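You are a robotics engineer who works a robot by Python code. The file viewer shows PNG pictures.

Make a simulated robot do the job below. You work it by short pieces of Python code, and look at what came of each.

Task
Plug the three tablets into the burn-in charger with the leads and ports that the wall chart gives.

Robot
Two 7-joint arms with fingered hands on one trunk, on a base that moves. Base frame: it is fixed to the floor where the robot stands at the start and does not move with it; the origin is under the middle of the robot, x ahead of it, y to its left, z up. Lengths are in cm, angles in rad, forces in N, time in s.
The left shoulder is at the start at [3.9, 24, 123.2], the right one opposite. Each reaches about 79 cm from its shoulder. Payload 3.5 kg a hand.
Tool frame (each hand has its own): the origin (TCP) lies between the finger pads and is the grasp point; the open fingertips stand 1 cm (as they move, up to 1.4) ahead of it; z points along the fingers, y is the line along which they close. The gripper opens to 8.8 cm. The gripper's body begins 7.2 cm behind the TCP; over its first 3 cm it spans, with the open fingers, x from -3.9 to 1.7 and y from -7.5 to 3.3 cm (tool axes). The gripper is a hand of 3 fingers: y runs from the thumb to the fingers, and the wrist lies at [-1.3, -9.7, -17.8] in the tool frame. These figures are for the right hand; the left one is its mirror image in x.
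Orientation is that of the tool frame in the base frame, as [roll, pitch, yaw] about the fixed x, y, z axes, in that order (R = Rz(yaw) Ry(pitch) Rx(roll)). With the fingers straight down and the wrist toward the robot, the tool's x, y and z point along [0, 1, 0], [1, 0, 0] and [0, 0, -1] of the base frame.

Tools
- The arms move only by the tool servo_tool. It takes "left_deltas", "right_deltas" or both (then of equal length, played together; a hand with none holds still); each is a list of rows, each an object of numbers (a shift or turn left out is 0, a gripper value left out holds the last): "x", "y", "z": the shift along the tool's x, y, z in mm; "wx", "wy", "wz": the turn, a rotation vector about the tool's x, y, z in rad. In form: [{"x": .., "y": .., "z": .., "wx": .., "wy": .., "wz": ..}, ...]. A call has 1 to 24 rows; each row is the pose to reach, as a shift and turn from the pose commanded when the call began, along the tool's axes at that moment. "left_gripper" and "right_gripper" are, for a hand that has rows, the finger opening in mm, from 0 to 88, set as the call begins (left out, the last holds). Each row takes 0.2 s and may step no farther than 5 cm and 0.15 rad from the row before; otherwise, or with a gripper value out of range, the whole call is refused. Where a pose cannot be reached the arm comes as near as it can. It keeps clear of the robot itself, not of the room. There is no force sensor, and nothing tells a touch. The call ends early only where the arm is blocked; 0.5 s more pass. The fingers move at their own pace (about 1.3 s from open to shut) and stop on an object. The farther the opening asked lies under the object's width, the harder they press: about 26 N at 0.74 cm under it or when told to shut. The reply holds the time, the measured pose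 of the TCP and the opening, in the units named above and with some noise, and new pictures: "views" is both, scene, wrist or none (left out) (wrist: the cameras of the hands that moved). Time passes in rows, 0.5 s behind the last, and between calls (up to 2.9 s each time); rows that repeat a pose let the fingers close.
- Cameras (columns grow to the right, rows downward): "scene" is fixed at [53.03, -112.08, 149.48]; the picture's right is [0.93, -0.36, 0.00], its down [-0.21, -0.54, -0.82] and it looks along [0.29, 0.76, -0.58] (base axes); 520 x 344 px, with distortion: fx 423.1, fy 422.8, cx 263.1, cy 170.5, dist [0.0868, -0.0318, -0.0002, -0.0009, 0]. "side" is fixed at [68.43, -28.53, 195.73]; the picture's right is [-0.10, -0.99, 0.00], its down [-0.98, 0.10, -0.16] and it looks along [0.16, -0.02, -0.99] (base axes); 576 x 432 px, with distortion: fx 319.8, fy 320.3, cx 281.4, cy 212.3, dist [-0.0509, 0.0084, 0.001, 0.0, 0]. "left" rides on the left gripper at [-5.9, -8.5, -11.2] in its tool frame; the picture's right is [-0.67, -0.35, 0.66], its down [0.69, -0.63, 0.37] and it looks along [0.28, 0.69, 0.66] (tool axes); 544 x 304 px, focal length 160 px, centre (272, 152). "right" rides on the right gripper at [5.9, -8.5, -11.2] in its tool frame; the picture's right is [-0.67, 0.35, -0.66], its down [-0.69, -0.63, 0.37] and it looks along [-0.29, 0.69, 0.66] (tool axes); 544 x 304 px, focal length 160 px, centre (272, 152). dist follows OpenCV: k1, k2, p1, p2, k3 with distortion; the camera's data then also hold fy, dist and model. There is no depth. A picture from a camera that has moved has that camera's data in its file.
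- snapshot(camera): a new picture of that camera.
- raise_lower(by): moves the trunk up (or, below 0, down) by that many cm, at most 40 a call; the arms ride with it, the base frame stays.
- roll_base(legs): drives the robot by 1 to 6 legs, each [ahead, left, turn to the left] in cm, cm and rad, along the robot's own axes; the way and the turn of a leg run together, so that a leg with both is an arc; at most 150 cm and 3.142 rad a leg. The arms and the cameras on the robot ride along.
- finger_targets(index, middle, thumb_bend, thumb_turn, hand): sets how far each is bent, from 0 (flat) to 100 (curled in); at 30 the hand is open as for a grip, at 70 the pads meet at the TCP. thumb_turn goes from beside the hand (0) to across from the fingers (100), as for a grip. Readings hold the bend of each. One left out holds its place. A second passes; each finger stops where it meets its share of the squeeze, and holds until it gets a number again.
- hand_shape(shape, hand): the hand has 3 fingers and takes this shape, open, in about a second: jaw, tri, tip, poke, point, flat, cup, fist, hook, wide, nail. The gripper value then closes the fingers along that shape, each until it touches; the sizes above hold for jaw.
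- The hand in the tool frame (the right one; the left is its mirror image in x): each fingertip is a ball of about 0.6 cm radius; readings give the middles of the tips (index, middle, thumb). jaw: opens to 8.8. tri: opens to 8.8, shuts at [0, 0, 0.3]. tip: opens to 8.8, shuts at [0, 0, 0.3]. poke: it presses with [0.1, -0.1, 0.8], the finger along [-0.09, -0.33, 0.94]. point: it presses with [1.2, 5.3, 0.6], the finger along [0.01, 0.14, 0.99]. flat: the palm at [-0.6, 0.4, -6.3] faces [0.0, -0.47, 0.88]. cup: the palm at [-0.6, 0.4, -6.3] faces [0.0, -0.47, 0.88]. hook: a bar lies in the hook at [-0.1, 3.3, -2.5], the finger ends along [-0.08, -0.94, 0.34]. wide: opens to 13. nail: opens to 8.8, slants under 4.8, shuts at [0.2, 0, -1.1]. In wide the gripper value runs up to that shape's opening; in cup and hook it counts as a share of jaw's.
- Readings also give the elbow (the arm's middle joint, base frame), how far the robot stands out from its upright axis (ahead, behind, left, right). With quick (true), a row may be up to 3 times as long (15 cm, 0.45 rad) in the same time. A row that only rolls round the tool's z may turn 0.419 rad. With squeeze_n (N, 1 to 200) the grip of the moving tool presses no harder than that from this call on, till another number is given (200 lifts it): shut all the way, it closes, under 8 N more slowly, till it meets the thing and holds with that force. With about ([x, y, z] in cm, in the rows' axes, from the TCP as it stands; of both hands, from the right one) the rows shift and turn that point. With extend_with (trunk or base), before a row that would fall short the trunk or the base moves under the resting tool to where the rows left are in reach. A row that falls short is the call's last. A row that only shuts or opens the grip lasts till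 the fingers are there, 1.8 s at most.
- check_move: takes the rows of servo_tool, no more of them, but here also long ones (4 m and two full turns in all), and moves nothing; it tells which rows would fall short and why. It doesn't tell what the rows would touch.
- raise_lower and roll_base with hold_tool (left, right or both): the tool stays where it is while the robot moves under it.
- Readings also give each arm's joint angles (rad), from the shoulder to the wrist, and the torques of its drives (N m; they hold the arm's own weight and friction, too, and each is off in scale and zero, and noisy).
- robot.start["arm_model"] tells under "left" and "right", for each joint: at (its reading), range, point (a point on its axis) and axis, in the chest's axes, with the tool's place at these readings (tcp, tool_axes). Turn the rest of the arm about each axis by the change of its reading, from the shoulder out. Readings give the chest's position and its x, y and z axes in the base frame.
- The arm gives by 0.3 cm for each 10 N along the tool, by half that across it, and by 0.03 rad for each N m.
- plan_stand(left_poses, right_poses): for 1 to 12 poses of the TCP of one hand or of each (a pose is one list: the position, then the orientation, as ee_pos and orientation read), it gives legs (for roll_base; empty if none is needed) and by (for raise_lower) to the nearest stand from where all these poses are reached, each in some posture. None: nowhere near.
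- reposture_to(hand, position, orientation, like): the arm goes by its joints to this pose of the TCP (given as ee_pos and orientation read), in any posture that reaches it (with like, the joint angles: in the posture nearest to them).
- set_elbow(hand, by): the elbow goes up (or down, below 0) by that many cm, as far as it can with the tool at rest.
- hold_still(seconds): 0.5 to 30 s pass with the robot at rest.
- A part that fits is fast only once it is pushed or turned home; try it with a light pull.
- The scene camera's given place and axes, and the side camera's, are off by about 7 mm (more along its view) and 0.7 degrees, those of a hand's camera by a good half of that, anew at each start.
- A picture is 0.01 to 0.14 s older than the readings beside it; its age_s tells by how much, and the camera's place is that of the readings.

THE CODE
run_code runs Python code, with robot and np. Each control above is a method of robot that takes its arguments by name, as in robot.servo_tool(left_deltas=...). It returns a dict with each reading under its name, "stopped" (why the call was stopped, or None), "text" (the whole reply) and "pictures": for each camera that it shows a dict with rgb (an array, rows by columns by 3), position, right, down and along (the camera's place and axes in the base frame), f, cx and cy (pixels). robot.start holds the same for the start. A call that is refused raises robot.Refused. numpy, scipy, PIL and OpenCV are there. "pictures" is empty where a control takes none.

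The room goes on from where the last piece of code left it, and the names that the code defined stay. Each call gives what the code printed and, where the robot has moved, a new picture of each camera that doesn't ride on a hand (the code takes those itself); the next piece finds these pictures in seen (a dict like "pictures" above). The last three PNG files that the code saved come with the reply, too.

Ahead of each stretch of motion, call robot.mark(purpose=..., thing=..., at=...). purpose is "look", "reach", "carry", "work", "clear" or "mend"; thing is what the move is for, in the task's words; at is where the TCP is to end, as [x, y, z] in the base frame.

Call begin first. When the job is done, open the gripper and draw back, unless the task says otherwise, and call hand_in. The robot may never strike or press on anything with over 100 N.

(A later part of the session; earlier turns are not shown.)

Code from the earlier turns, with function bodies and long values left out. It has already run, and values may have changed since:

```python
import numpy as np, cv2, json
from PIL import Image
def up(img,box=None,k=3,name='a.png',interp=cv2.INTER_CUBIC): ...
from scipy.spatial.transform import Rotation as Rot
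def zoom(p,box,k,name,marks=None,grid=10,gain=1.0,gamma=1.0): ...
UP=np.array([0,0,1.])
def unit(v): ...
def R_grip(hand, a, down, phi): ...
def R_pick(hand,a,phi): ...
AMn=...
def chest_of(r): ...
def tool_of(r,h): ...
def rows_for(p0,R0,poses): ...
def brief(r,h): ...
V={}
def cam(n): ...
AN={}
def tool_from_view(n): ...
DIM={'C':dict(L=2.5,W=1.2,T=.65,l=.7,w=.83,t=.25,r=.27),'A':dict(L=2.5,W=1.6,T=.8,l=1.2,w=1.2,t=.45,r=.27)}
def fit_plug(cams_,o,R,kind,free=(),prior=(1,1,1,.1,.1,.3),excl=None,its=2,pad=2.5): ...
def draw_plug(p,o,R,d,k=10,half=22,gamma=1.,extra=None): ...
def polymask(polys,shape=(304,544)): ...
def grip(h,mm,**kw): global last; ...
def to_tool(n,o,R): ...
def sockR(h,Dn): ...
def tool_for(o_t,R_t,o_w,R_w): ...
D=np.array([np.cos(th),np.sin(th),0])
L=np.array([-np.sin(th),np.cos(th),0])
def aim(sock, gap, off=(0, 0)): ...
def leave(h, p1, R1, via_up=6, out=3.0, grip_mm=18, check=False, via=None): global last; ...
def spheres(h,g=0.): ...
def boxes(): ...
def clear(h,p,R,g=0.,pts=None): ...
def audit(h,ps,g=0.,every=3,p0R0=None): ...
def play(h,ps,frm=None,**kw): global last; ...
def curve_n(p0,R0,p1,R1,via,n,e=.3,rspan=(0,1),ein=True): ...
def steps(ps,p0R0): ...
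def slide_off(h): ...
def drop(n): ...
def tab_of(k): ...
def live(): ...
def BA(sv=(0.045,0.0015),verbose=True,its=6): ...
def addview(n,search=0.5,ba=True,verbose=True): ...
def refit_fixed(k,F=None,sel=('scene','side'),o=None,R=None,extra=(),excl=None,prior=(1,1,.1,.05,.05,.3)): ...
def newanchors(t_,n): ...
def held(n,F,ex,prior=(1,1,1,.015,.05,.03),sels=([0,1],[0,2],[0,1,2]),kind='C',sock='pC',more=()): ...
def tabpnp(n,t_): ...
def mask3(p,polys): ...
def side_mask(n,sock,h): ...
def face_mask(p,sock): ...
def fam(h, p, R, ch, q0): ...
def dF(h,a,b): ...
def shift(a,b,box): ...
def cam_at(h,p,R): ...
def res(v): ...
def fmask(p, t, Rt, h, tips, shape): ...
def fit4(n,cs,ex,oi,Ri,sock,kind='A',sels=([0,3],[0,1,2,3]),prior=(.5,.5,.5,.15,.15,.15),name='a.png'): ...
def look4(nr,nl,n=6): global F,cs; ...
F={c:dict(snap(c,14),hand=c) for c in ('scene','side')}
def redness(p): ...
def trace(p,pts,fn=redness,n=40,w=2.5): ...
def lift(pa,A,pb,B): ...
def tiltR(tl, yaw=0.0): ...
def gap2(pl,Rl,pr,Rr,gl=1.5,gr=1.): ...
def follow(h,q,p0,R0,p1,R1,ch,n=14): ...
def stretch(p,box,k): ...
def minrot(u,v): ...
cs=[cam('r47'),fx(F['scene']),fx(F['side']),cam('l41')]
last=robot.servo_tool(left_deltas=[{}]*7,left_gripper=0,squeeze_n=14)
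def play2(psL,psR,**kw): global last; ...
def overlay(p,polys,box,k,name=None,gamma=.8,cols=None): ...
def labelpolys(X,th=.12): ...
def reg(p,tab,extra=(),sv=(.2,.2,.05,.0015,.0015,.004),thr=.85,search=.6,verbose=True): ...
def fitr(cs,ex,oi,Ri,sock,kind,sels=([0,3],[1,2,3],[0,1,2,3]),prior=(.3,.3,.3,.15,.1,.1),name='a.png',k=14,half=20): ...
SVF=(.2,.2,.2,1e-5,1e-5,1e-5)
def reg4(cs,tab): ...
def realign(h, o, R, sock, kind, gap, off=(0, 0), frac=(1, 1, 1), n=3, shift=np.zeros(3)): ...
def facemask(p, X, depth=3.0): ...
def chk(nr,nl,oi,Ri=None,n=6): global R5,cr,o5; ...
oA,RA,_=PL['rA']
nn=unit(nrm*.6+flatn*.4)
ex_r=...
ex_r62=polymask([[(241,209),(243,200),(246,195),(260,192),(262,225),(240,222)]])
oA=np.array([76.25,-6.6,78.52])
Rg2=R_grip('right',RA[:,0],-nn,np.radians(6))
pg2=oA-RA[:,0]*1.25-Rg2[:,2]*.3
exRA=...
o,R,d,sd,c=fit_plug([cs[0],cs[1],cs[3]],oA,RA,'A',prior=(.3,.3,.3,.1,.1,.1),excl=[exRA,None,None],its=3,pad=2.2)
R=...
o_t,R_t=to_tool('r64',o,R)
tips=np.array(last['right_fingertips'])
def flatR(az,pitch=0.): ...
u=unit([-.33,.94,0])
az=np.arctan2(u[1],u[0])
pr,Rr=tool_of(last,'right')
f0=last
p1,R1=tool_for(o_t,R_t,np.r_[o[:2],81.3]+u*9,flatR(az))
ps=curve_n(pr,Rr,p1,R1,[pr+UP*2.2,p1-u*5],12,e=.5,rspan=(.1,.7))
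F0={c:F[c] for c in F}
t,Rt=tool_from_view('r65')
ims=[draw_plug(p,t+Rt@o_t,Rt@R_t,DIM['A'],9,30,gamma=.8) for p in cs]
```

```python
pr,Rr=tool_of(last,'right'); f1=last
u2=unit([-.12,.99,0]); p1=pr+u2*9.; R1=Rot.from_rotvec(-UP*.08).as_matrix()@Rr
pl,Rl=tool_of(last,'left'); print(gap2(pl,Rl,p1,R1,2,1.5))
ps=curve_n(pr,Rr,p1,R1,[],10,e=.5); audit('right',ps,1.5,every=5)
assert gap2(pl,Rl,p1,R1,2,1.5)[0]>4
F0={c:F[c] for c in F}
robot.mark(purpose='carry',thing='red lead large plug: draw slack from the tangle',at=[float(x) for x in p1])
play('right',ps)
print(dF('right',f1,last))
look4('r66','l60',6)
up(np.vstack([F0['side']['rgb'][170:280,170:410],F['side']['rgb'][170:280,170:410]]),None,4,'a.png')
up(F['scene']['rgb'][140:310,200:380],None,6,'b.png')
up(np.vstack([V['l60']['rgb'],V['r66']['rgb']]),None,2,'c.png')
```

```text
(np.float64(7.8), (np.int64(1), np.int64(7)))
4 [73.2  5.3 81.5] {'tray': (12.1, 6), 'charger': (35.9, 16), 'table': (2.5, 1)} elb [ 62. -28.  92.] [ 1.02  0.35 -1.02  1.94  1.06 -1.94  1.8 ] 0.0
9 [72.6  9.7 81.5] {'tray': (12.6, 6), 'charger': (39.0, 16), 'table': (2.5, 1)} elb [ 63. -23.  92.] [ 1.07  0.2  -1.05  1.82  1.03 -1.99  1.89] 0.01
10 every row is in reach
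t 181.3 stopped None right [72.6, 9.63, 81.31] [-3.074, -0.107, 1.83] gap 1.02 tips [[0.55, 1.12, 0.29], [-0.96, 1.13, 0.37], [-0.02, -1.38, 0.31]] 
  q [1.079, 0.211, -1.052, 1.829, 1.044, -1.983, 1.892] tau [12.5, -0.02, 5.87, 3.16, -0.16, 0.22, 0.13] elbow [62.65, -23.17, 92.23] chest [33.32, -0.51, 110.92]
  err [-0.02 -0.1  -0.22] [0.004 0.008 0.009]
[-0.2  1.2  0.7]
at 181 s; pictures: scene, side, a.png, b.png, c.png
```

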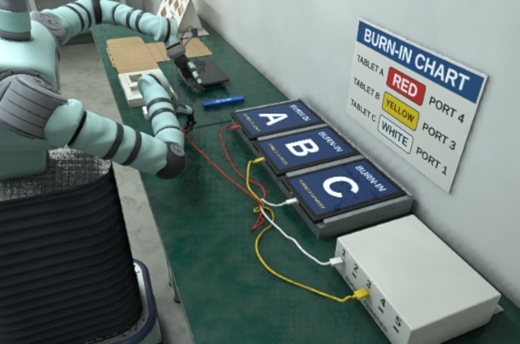

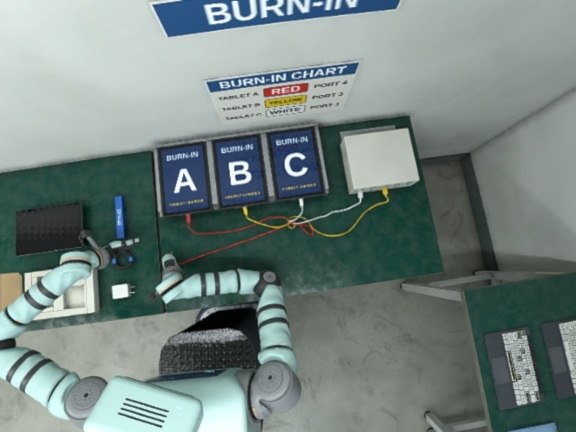

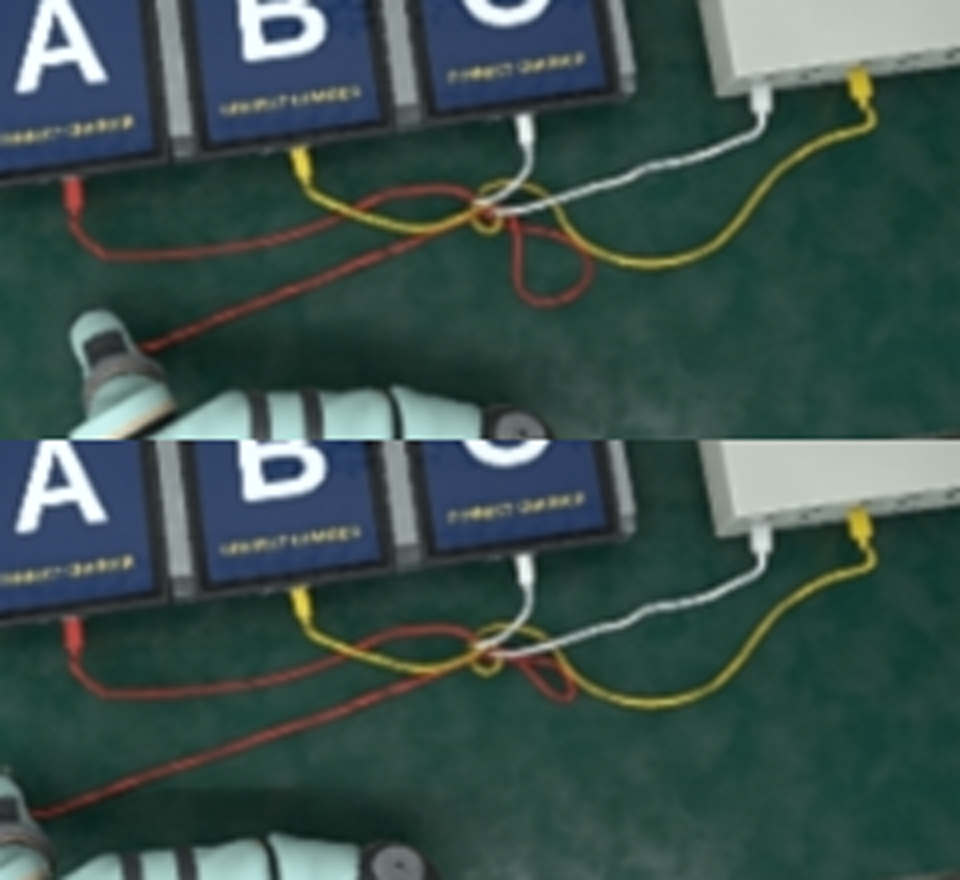

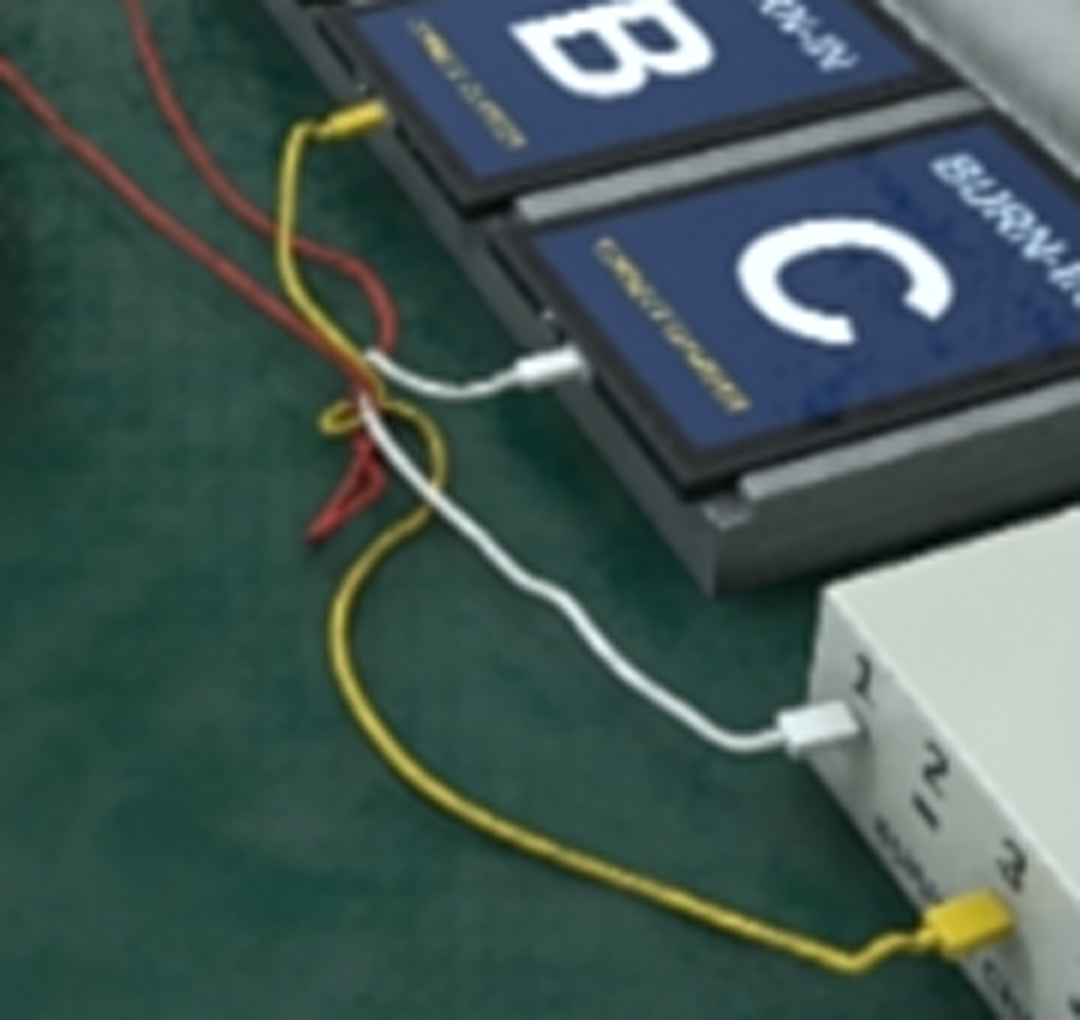

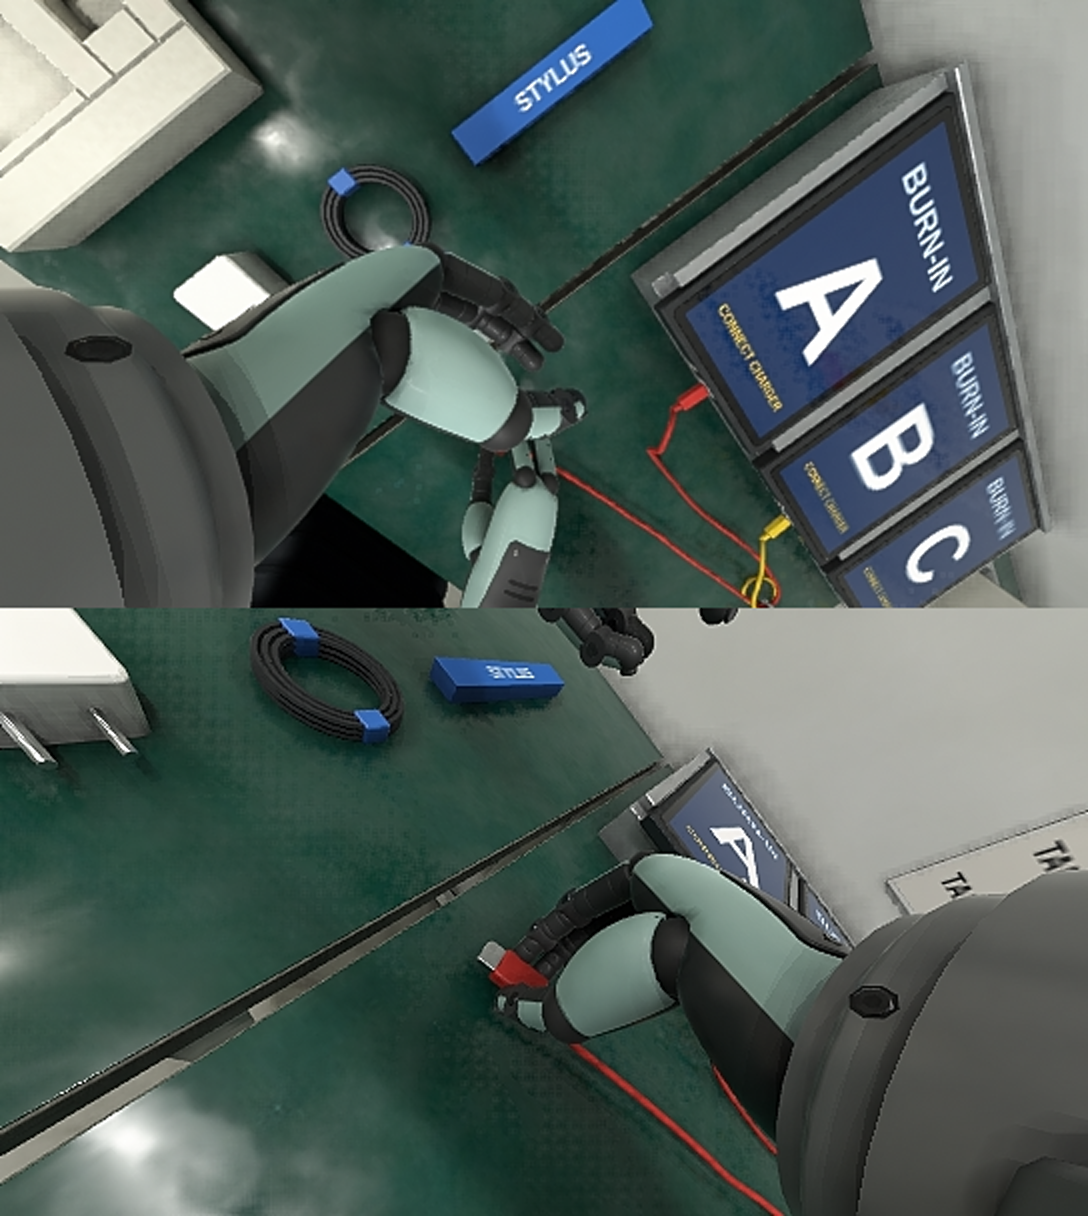

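```python
ch0=chest_of(last); q0=np.array(last['right_joint angles']); pr,Rr=tool_of(last,'right')
print(AMn['right']['rg'].round(2))
pI,RI=aim('port4',0.3); print(pI.round(2),Rot.from_matrix(RI).as_euler('xyz').round(3))
Rw=R_pick('right',D,np.radians(12)); pW=AN['port1']['X']-D*2.1
Rp=R_pick('right',D,np.radians(12)); pP=AN['port4']['X']-D*1.8
for by in (-24,-28,-32,-36):
  for dz in (0,6):
    ch=(ch0[0]+[0,by+.55,dz],ch0[1])
    p_up=np.array([75,5+by+.55,94.]); R_up=Rot.from_rotvec(-UP*.5).as_matrix()@Rr
    q,pts,w0=follow('right',q0,pr+[0,by+.55,dz],Rr,p_up,R_up,ch)
    q,pts,w1=follow('right',q,p_up,R_up,pI-D*4,RI,ch,n=24)
    q1,pts,w2=follow('right',q,pI-D*4,RI,pI,RI,ch)
    q2,pts2,w3=follow('right',q1,pI,RI,pP,Rp,ch)
    q3,pts3,w4=follow('right',q2,pP,Rp,pW,Rw,ch)
    print(by,dz,(w0,w1,w2,w3,w4),q1.round(2),pts[3].round(0),'| white',q3.round(2),pts3[3].round(0))
```

```text
[[-1.15  2.97]
 [-0.4   2.57]
 [-2.57  2.57]
 [ 0.03  2.51]
 [-2.86  2.86]
 [-2.86  2.86]
 [-3.    3.  ]]
[ 90.83 -72.88  83.06] [-3.08  -0.106  0.034]
-24 0 (np.float64(0.02), np.float64(0.01), np.float64(0.01), np.float64(0.0), np.float64(0.02)) [ 1.21  1.14 -1.13  1.17  1.46 -1.74  2.48] [ 60. -69. 107.] | white [ 0.94  0.79 -0.59  1.47  1.27 -2.4   2.95] [ 60. -64.  97.]
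-24 6 (np.float64(0.03), np.float64(0.0), np.float64(0.01), np.float64(0.0), np.float64(0.02)) [ 0.9   0.84 -0.47  1.04  0.98 -1.84  2.3 ] [ 59. -66. 103.] | white [ 0.83  0.64 -0.48  1.36  0.94 -2.21  2.76] [ 58. -61.  98.]
-28 0 (np.float64(0.02), np.float64(0.02), np.float64(0.0), np.float64(0.0), np.float64(0.02)) [ 1.41  1.14 -1.47  1.25  1.6  -1.67  2.62] [ 61. -72. 110.] | white [ 0.89  0.55 -0.38  1.47  1.12 -2.61  2.95] [ 60. -63.  92.]
-28 6 (np.float64(0.03), np.float64(0.0), np.float64(0.01), np.float64(0.0), np.float64(0.02)) [ 0.9   0.8  -0.51  1.12  1.03 -1.96  2.44] [ 59. -69. 103.] | white [ 0.87  0.58 -0.53  1.37  0.99 -2.31  2.88] [ 59. -64.  98.]
-32 0 (np.float64(0.02), np.float64(0.03), np.float64(0.01), np.float64(0.0), np.float64(1.51)) [ 1.77  1.04 -2.07  1.3   1.81 -1.41  2.69] [ 64. -72. 116.] | white [ 2.07  0.61 -2.52  1.41  2.06 -1.19  2.95] [ 68. -59. 121.]
-32 6 (np.float64(0.03), np.float64(0.17), np.float64(0.01), np.float64(0.0), np.float64(0.02)) [ 0.91  0.75 -0.52  1.18  1.06 -2.07  2.56] [ 60. -72. 102.] | white [ 0.89  0.48 -0.53  1.35  0.98 -2.4   2.95] [ 60. -65.  97.]
-36 0 (np.float64(0.02), np.float64(0.03), np.float64(0.01), np.float64(0.0), np.float64(1.86)) [ 1.97  0.85 -2.43  1.33  1.99 -1.2   2.71] [ 66. -70. 120.] | white [ 2.09  0.51 -2.52  1.36  2.17 -1.21  2.95] [ 68. -60. 121.]
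-36 6 (np.float64(0.03), np.float64(0.56), np.float64(0.01), np.float64(0.0), np.float64(0.03)) [ 0.92  0.68 -0.53  1.22  1.08 -2.18  2.67] [ 60. -74. 101.] | white [ 0.89  0.33 -0.45  1.31  0.86 -2.47  2.95] [ 60. -64.  96.]
at 181 s; pictures: none, as the robot has not moved
```

```python
pr,Rr=tool_of(last,'right')
p1=np.array([75.5,-14.,93.]); R1=Rot.from_rotvec(-UP*.8).as_matrix()@Rr
ps=curve_n(pr,Rr,p1,R1,[pr+[0.5,-4,5],p1+[-1,9,0]],10,e=.4,rspan=(.1,1)); print(steps(ps,(pr,Rr))); audit('right',ps,1.5,every=3)
pl,Rl=tool_of(last,'left'); g=min(gap2(pl,Rl,p,R,2,1.5)[0] for p,R in ps); print('gap',g)
cm=robot.check_move(right_deltas=rows_for(pr,Rr,ps))['text']
assert g>3 and cm.startswith('every row') and steps(ps,(pr,Rr))[0]<4.8
robot.mark(purpose='carry',thing='red lead large plug to port 4',at=[float(x) for x in aim('port4',2.5)[0]])
play('right',ps)
last=robot.roll_base(legs=[[0,-21.5,0]]); brief(last,'right'); print(last['robot x, y, heading'])
look4('r67','l61',3)
up(F['side']['rgb'][150:300,170:410],None,4,'a.png')
up(F['scene']['rgb'][110:320,160:400],None,4,'b.png')
up(np.vstack([V['l61']['rgb'],V['r67']['rgb']]),None,2,'c.png')
```

```text
(np.float64(3.6), 0.108)
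2 [73.2  5.3 85.4] {'tray': (12.9, 6), 'charger': (37.0, 16), 'table': (6.4, 1)} elb [ 63. -26.  93.] [ 1.07  0.29 -0.95  1.97  1.22 -2.25  2.12] 0.0
5 [74.3 -3.5 90.6] {'tray': (14.5, 3), 'charger': (32.8, 16), 'table': (11.5, 1)} elb [ 65. -31.  97.] [ 1.14  0.5  -0.85  2.16  1.74 -2.71  2.75] 0.0
8 [ 75.3 -12.1  92.9] {'tray': (15.3, 3), 'charger': (31.7, 16), 'table': (13.8, 1)} elb [ 65. -39. 105.] [ 1.3   0.86 -0.96  2.27  1.88 -2.52  2.95] 0.01
9 [ 75.5 -14.   93. ] {'tray': (15.3, 3), 'charger': (32.5, 16), 'table': (13.9, 1)} elb [ 64. -41. 107.] [ 1.35  0.95 -1.02  2.28  1.87 -2.43  2.95] 0.01
10 every row is in reach
gap 8.4
t 184.0 stopped None right [75.42, -14.08, 93.23] [-3.081, -0.102, 1.027] gap 1.01 tips [[0.52, 1.11, 0.43], [-0.96, 1.13, 0.37], [0.05, -1.22, 0.22]] 
  q [1.457, 0.988, -1.129, 2.295, 1.852, -2.327, 2.95] tau [13.15, 4.42, 6.22, 0.33, -0.17, -0.16, 0.13] elbow [64.02, -40.9, 110.56] chest [33.29, -0.5, 110.91]
  err [-0.08 -0.08  0.23] [-0.008 -0.003 -0.004]
t 185.8 stopped None right [75.45, -35.1, 93.28] [-3.082, -0.098, 1.03] gap 1.01 tips [[0.52, 1.11, 0.43], [-0.96, 1.13, 0.37], [0.05, -1.22, 0.22]] 
  q [1.459, 0.988, -1.129, 2.295, 1.855, -2.327, 2.95] tau [12.34, 5.77, 6.57, 0.47, -0.33, -0.12, 0.07] elbow [64.03, -62.24, 110.52] chest [33.16, -21.55, 111.05]
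[30.37, -21.9, -0.006]
at 186 s; pictures: scene, side, a.png, b.png, c.png
```

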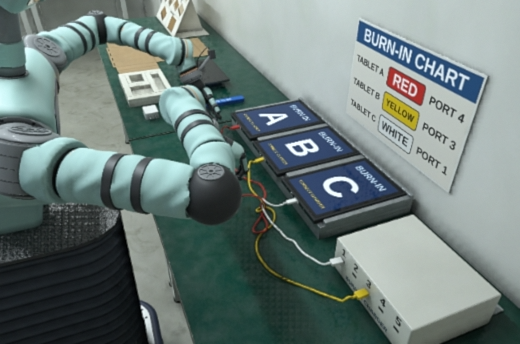

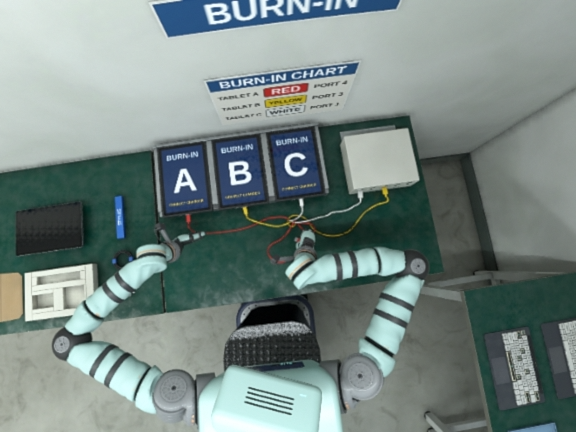

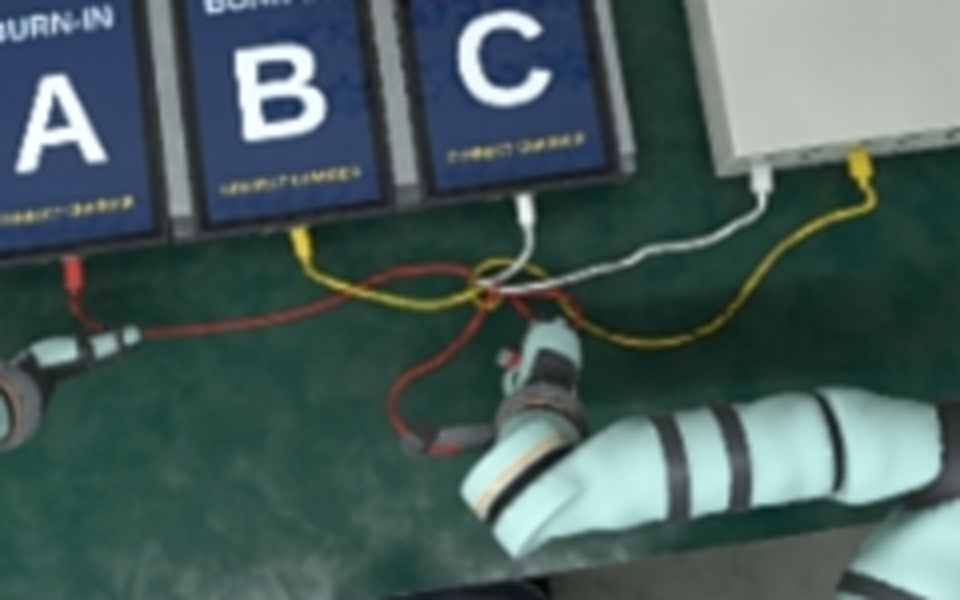

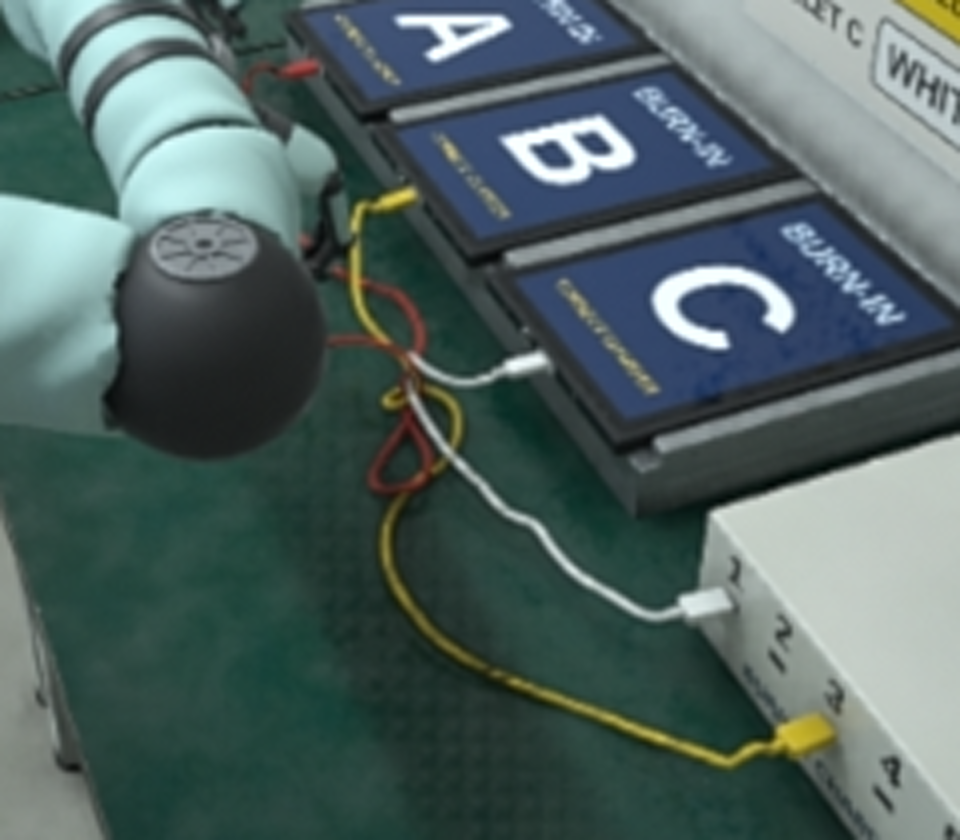

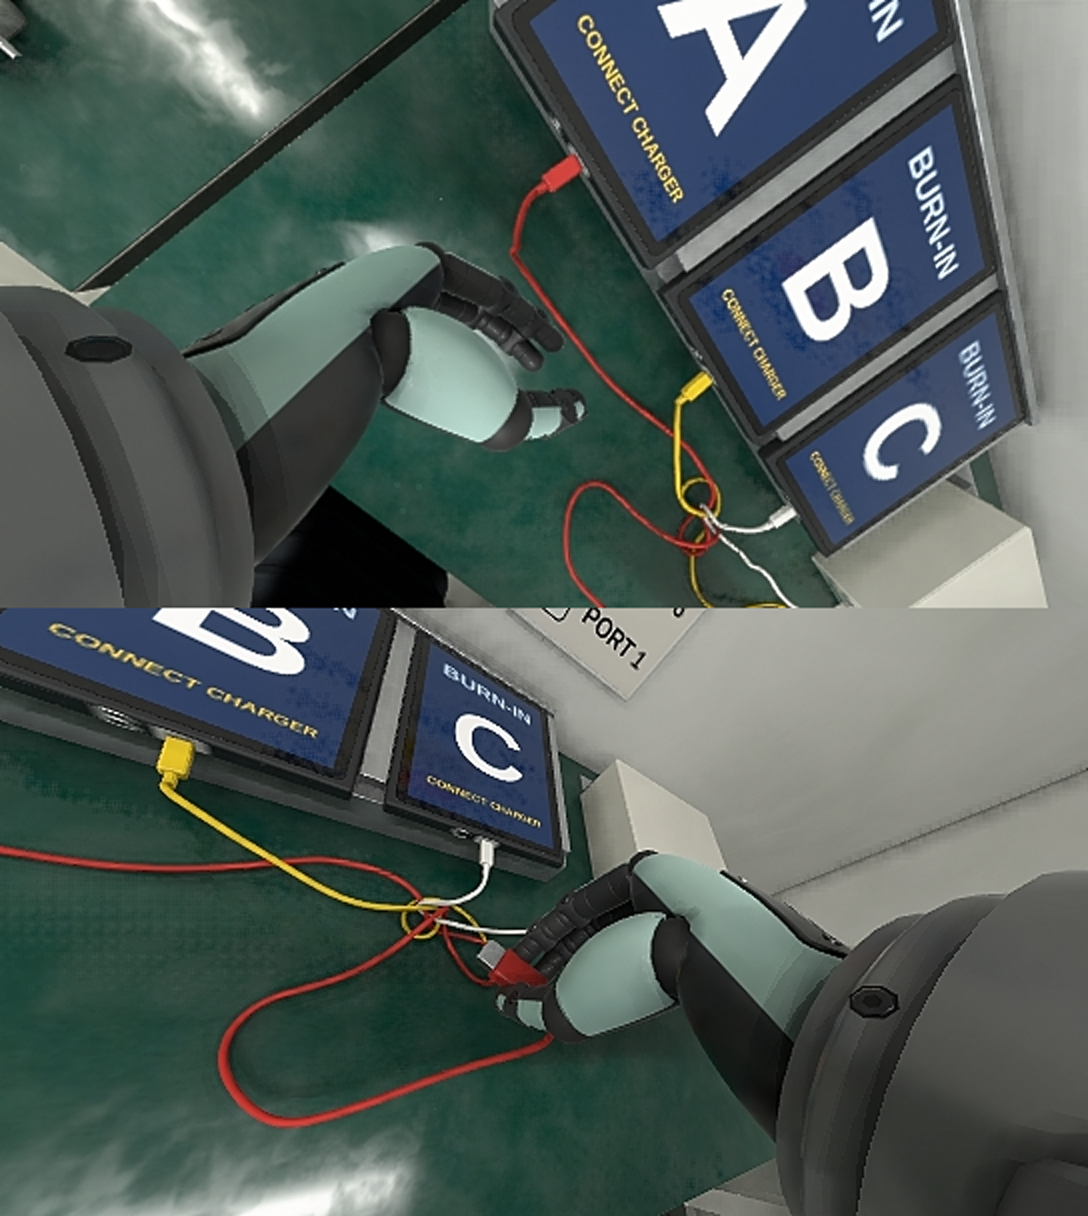

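```python
look4('r67','l61',8)
a_=zoom(cs[0],(185,125,265,205),8,None,grid=0,gamma=.75); b_=zoom(cs[3],(310,220,390,300),8,None,grid=0,gamma=.75)
Image.fromarray(np.hstack([a_,b_])).save('a.png')
ims=[]
for tab,s in (('A','pA'),('B','pB'),('C','pC')):
    row=[]
    for p in (cs[0],cs[3],cs[1]):
        try: q=reg(p,tab,sv=(.4,.4,.2,.003,.003,.003) if p['hand'] in('left','right') else SVF,verbose=False,search=.9)
        except Exception as e: q=p
        try: im=draw_plug(q,AN[s]['X']-D*.12,sockR(None,D),DIM['C'],10,18,gamma=.8)
        except Exception as e: im=np.zeros((360,360,3),np.uint8)
        print(tab,p['hand'],(q['position']-p['position']).round(2))
        row.append(im)
    ims.append(np.hstack(row))
Image.fromarray(np.vstack(ims)).save('b.png')
```

```text
A right [0. 0. 0.]
A left [-0.06 -0.07  0.14]
A scene [-0.06  0.04  0.04]
B right [-0.08 -0.15  0.06]
B left [ 0.03 -0.22  0.06]
B scene [ 0.01 -0.04  0.06]
C right [-0.18 -0.2   0.01]
C left [-0.12 -0.26  0.08]
C scene [-0.04  0.01 -0.02]
at 186 s; pictures: a.png, b.png
```

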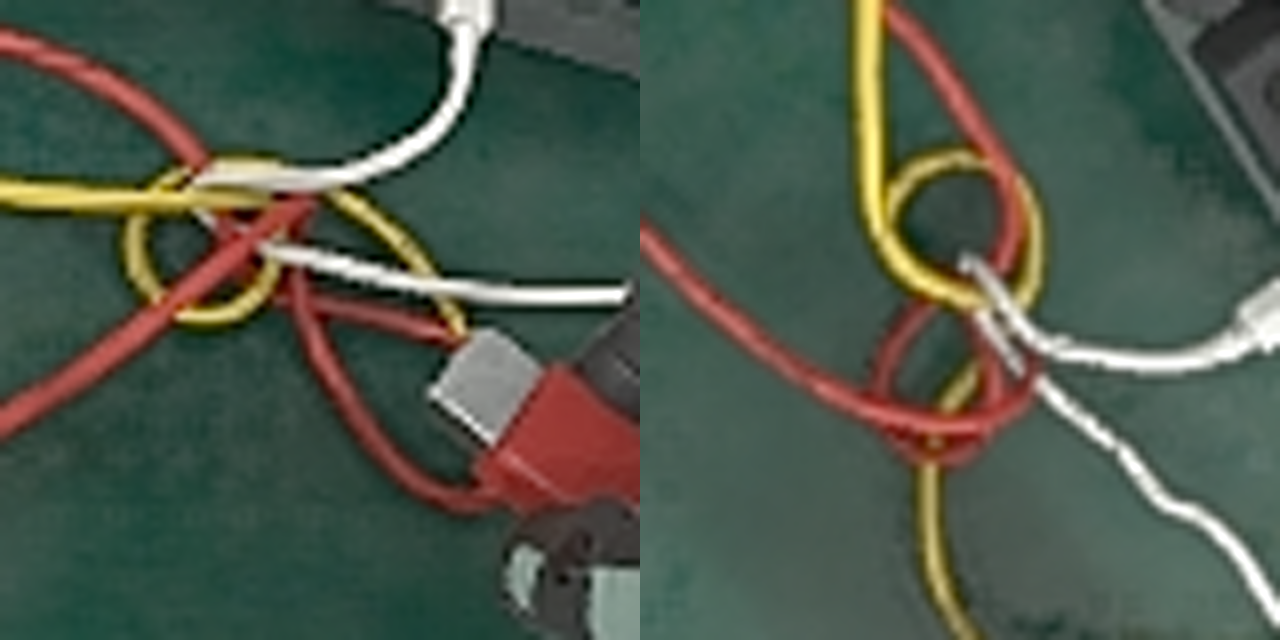

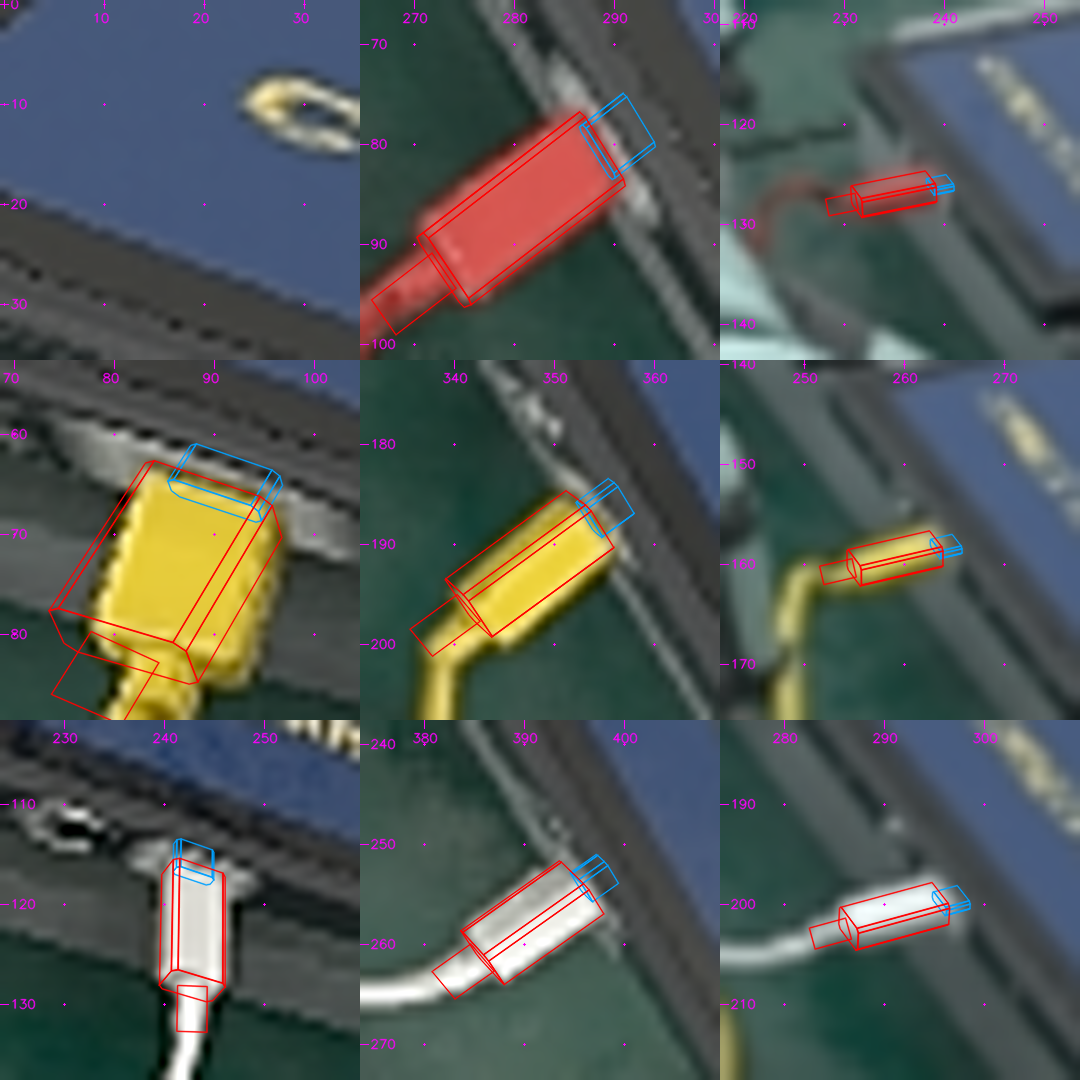

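```python
def fit_seated(cams_,tab,s,kind,show=None,prior=(.3,.15,.1,.05,.1,.2),start=None):
    qs=[]
    for p in cams_:
        qs.append(reg(p,tab,sv=(.4,.4,.2,.003,.003,.003) if p['hand'] in('left','right') else SVF,verbose=False,search=.9) if tab else p)
    o,R=start or (AN[s]['X']-D*.12,sockR(None,D))
    o,R,d,sd,c=fit_plug(qs,o,R,kind,prior=prior,excl=None,its=4,pad=2.2)
    rear=o-R[:,0]*d['L']-AN[s]['X']; f=o-AN[s]['X']
    print(s,[p['hand'] for p in qs],'front',np.array([f@D,f@L,f[2]]).round(2),'rear',np.array([rear@D,rear@L,rear[2]]).round(2),'rpy',np.degrees(Rot.from_matrix(R@sockR(None,D).T).as_rotvec()).round(1),sd[0].round(3),round(c))
    return o,R,[draw_plug(q,o,R,d,10,18,gamma=.8) for q in qs]
rows=[]
o,R,im=fit_seated([cs[3],cs[1],cs[2]],'A','pA','C'); rows.append(np.hstack(im))
o,R,im=fit_seated([cs[0],cs[3],cs[1]],'B','pB','C'); rows.append(np.hstack(im)); yC=(o,R)
o,R,im=fit_seated([cs[0],cs[3],cs[1]],'C','pC','C'); rows.append(np.hstack(im))
for tab,s in (('A','pA'),('B','pB'),('C','pC')): fit_seated([cs[3],cs[1],cs[2]],tab,s,'C'); fit_seated([cs[1],cs[2]],tab,s,'C')
Image.fromarray(np.vstack(rows)).save('b.png')
```

```text
pA ['left', 'scene', 'side'] front [-0.15  0.03  0.04] rear [-2.68  0.09  0.11] rpy [17.9  2.  -1.7] 0.026 437
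pB ['right', 'left', 'scene'] front [-0.21 -0.03 -0.  ] rear [-2.71 -0.37  0.  ] rpy [-1.5  0.   7.8] 0.012 1123
pC ['right', 'left', 'scene'] front [-0.07  0.02 -0.  ] rear [-2.6   0.05  0.01] rpy [ 0.5  0.4 -0.7] 0.012 609
pA ['left', 'scene', 'side'] front [-0.15  0.03  0.04] rear [-2.68  0.09  0.11] rpy [17.9  2.  -1.7] 0.026 437
pA ['scene', 'side'] front [-0.09  0.05  0.03] rear [-2.61  0.16 -0.1 ] rpy [ 0.6 -3.1 -2.5] 0.068 76
pB ['left', 'scene', 'side'] front [-0.15  0.02  0.06] rear [-2.65 -0.33  0.03] rpy [-4.  -1.   7.8] 0.016 381
pB ['scene', 'side'] front [-0.06 -0.01  0.07] rear [-2.57 -0.3   0.02] rpy [ 0.2 -1.1  6.7] 0.051 104
pC ['left', 'scene', 'side'] front [-0.1   0.06  0.02] rear [-2.63  0.11  0.03] rpy [ 1.   0.2 -1. ] 0.015 318
pC ['scene', 'side'] front [-0.12  0.02  0.05] rear [-2.65  0.1   0.04] rpy [13.8  0.1 -1.7] 0.033 128
at 186 s; pictures: b.png
```

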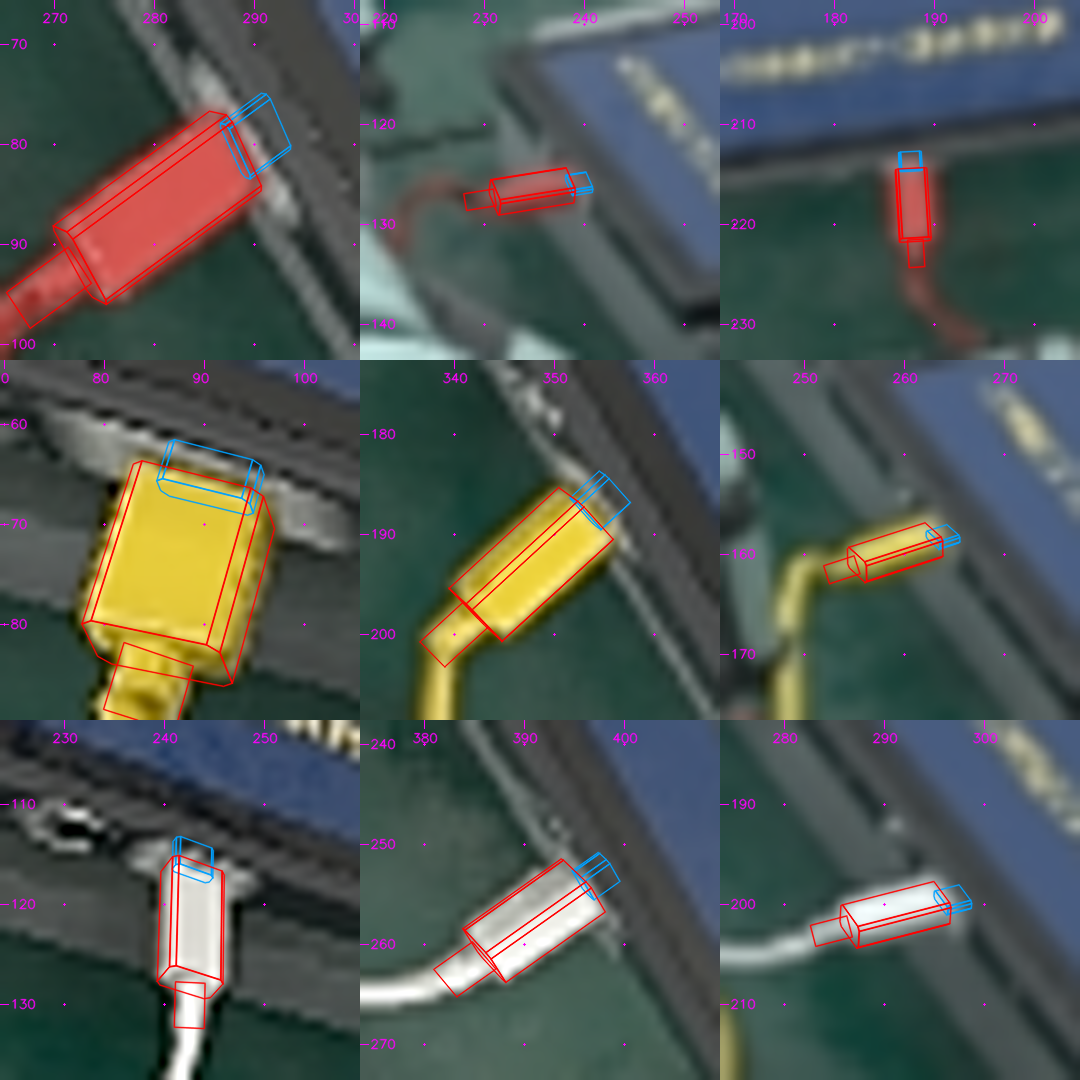

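```python
pr,Rr=tool_of(last,'right'); pI,RI=aim('port4',3.0)
pm=np.array([82.,-64.5,86.5]); Rm_=Rot.from_rotvec(UP*.15).as_matrix()@RI
ps=curve_n(pr,Rr,pm,Rm_,[pr+[1,-12,0],pm+[-4,7,2.5]],13,e=.4,rspan=(.15,1)); print(steps(ps,(pr,Rr))); audit('right',ps,1.5,every=3)
cm=robot.check_move(right_deltas=rows_for(pr,Rr,ps))['text']
assert cm.startswith('every row') and steps(ps,(pr,Rr))[0]<4.8 and steps(ps,(pr,Rr))[1]<.148
play('right',ps)
look4('r68','l62',4)
up(F['side']['rgb'][150:300,170:410],None,4,'a.png')
up(F['scene']['rgb'][110:330,180:420],None,4,'b.png')
up(np.vstack([V['l62']['rgb'],V['r68']['rgb']]),None,2,'c.png')
```

```text
(np.float64(3.02), 0.094)
2 [ 76.1 -41.7  92.9] {'tray': (15.6, 3), 'charger': (19.0, 6), 'table': (13.8, 1)} elb [ 59. -67. 109.] [ 1.26  1.17 -0.97  2.32  1.73 -2.21  2.71] 0.0
5 [ 77.3 -50.3  91.2] {'tray': (14.4, 3), 'charger': (13.5, 3), 'table': (12.1, 1)} elb [ 55. -71. 110.] [ 1.12  1.35 -0.92  2.25  1.65 -2.1   2.71] 0.0
8 [ 79.2 -58.1  88.8] {'tray': (15.5, 0), 'charger': (10.8, 3), 'table': (9.7, 1)} elb [ 53. -72. 110.] [ 1.02  1.42 -0.91  2.07  1.59 -2.01  2.72] 0.0
11 [ 81.4 -63.4  86.9] {'tray': (15.7, 15), 'charger': (9.0, 3), 'table': (7.8, 1)} elb [ 53. -72. 109.] [ 1.    1.39 -0.92  1.87  1.57 -1.98  2.75] 0.0
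12 [ 82.  -64.5  86.5] {'tray': (15.4, 15), 'charger': (8.6, 3), 'table': (7.4, 1)} elb [ 53. -72. 109.] [ 1.01  1.38 -0.93  1.81  1.57 -1.98  2.76] 0.0
13 every row is in reach
t 189.2 stopped None right [81.85, -64.85, 86.27] [-3.075, -0.108, 0.185] gap 0.9 tips [[0.59, 1.14, 0.43], [-0.96, 1.13, 0.37], [0.06, -1.27, 0.27]] 
  q [1.037, 1.403, -0.967, 1.836, 1.59, -1.972, 2.775] tau [11.68, 9.4, 7.09, 0.33, -0.32, -0.14, 0.15] elbow [52.86, -71.99, 109.82] chest [33.28, -21.94, 110.83]
  err [-0.15 -0.35 -0.23] [ 0.005 -0.001  0.002]
at 189 s; pictures: scene, side, a.png, b.png, c.png
```

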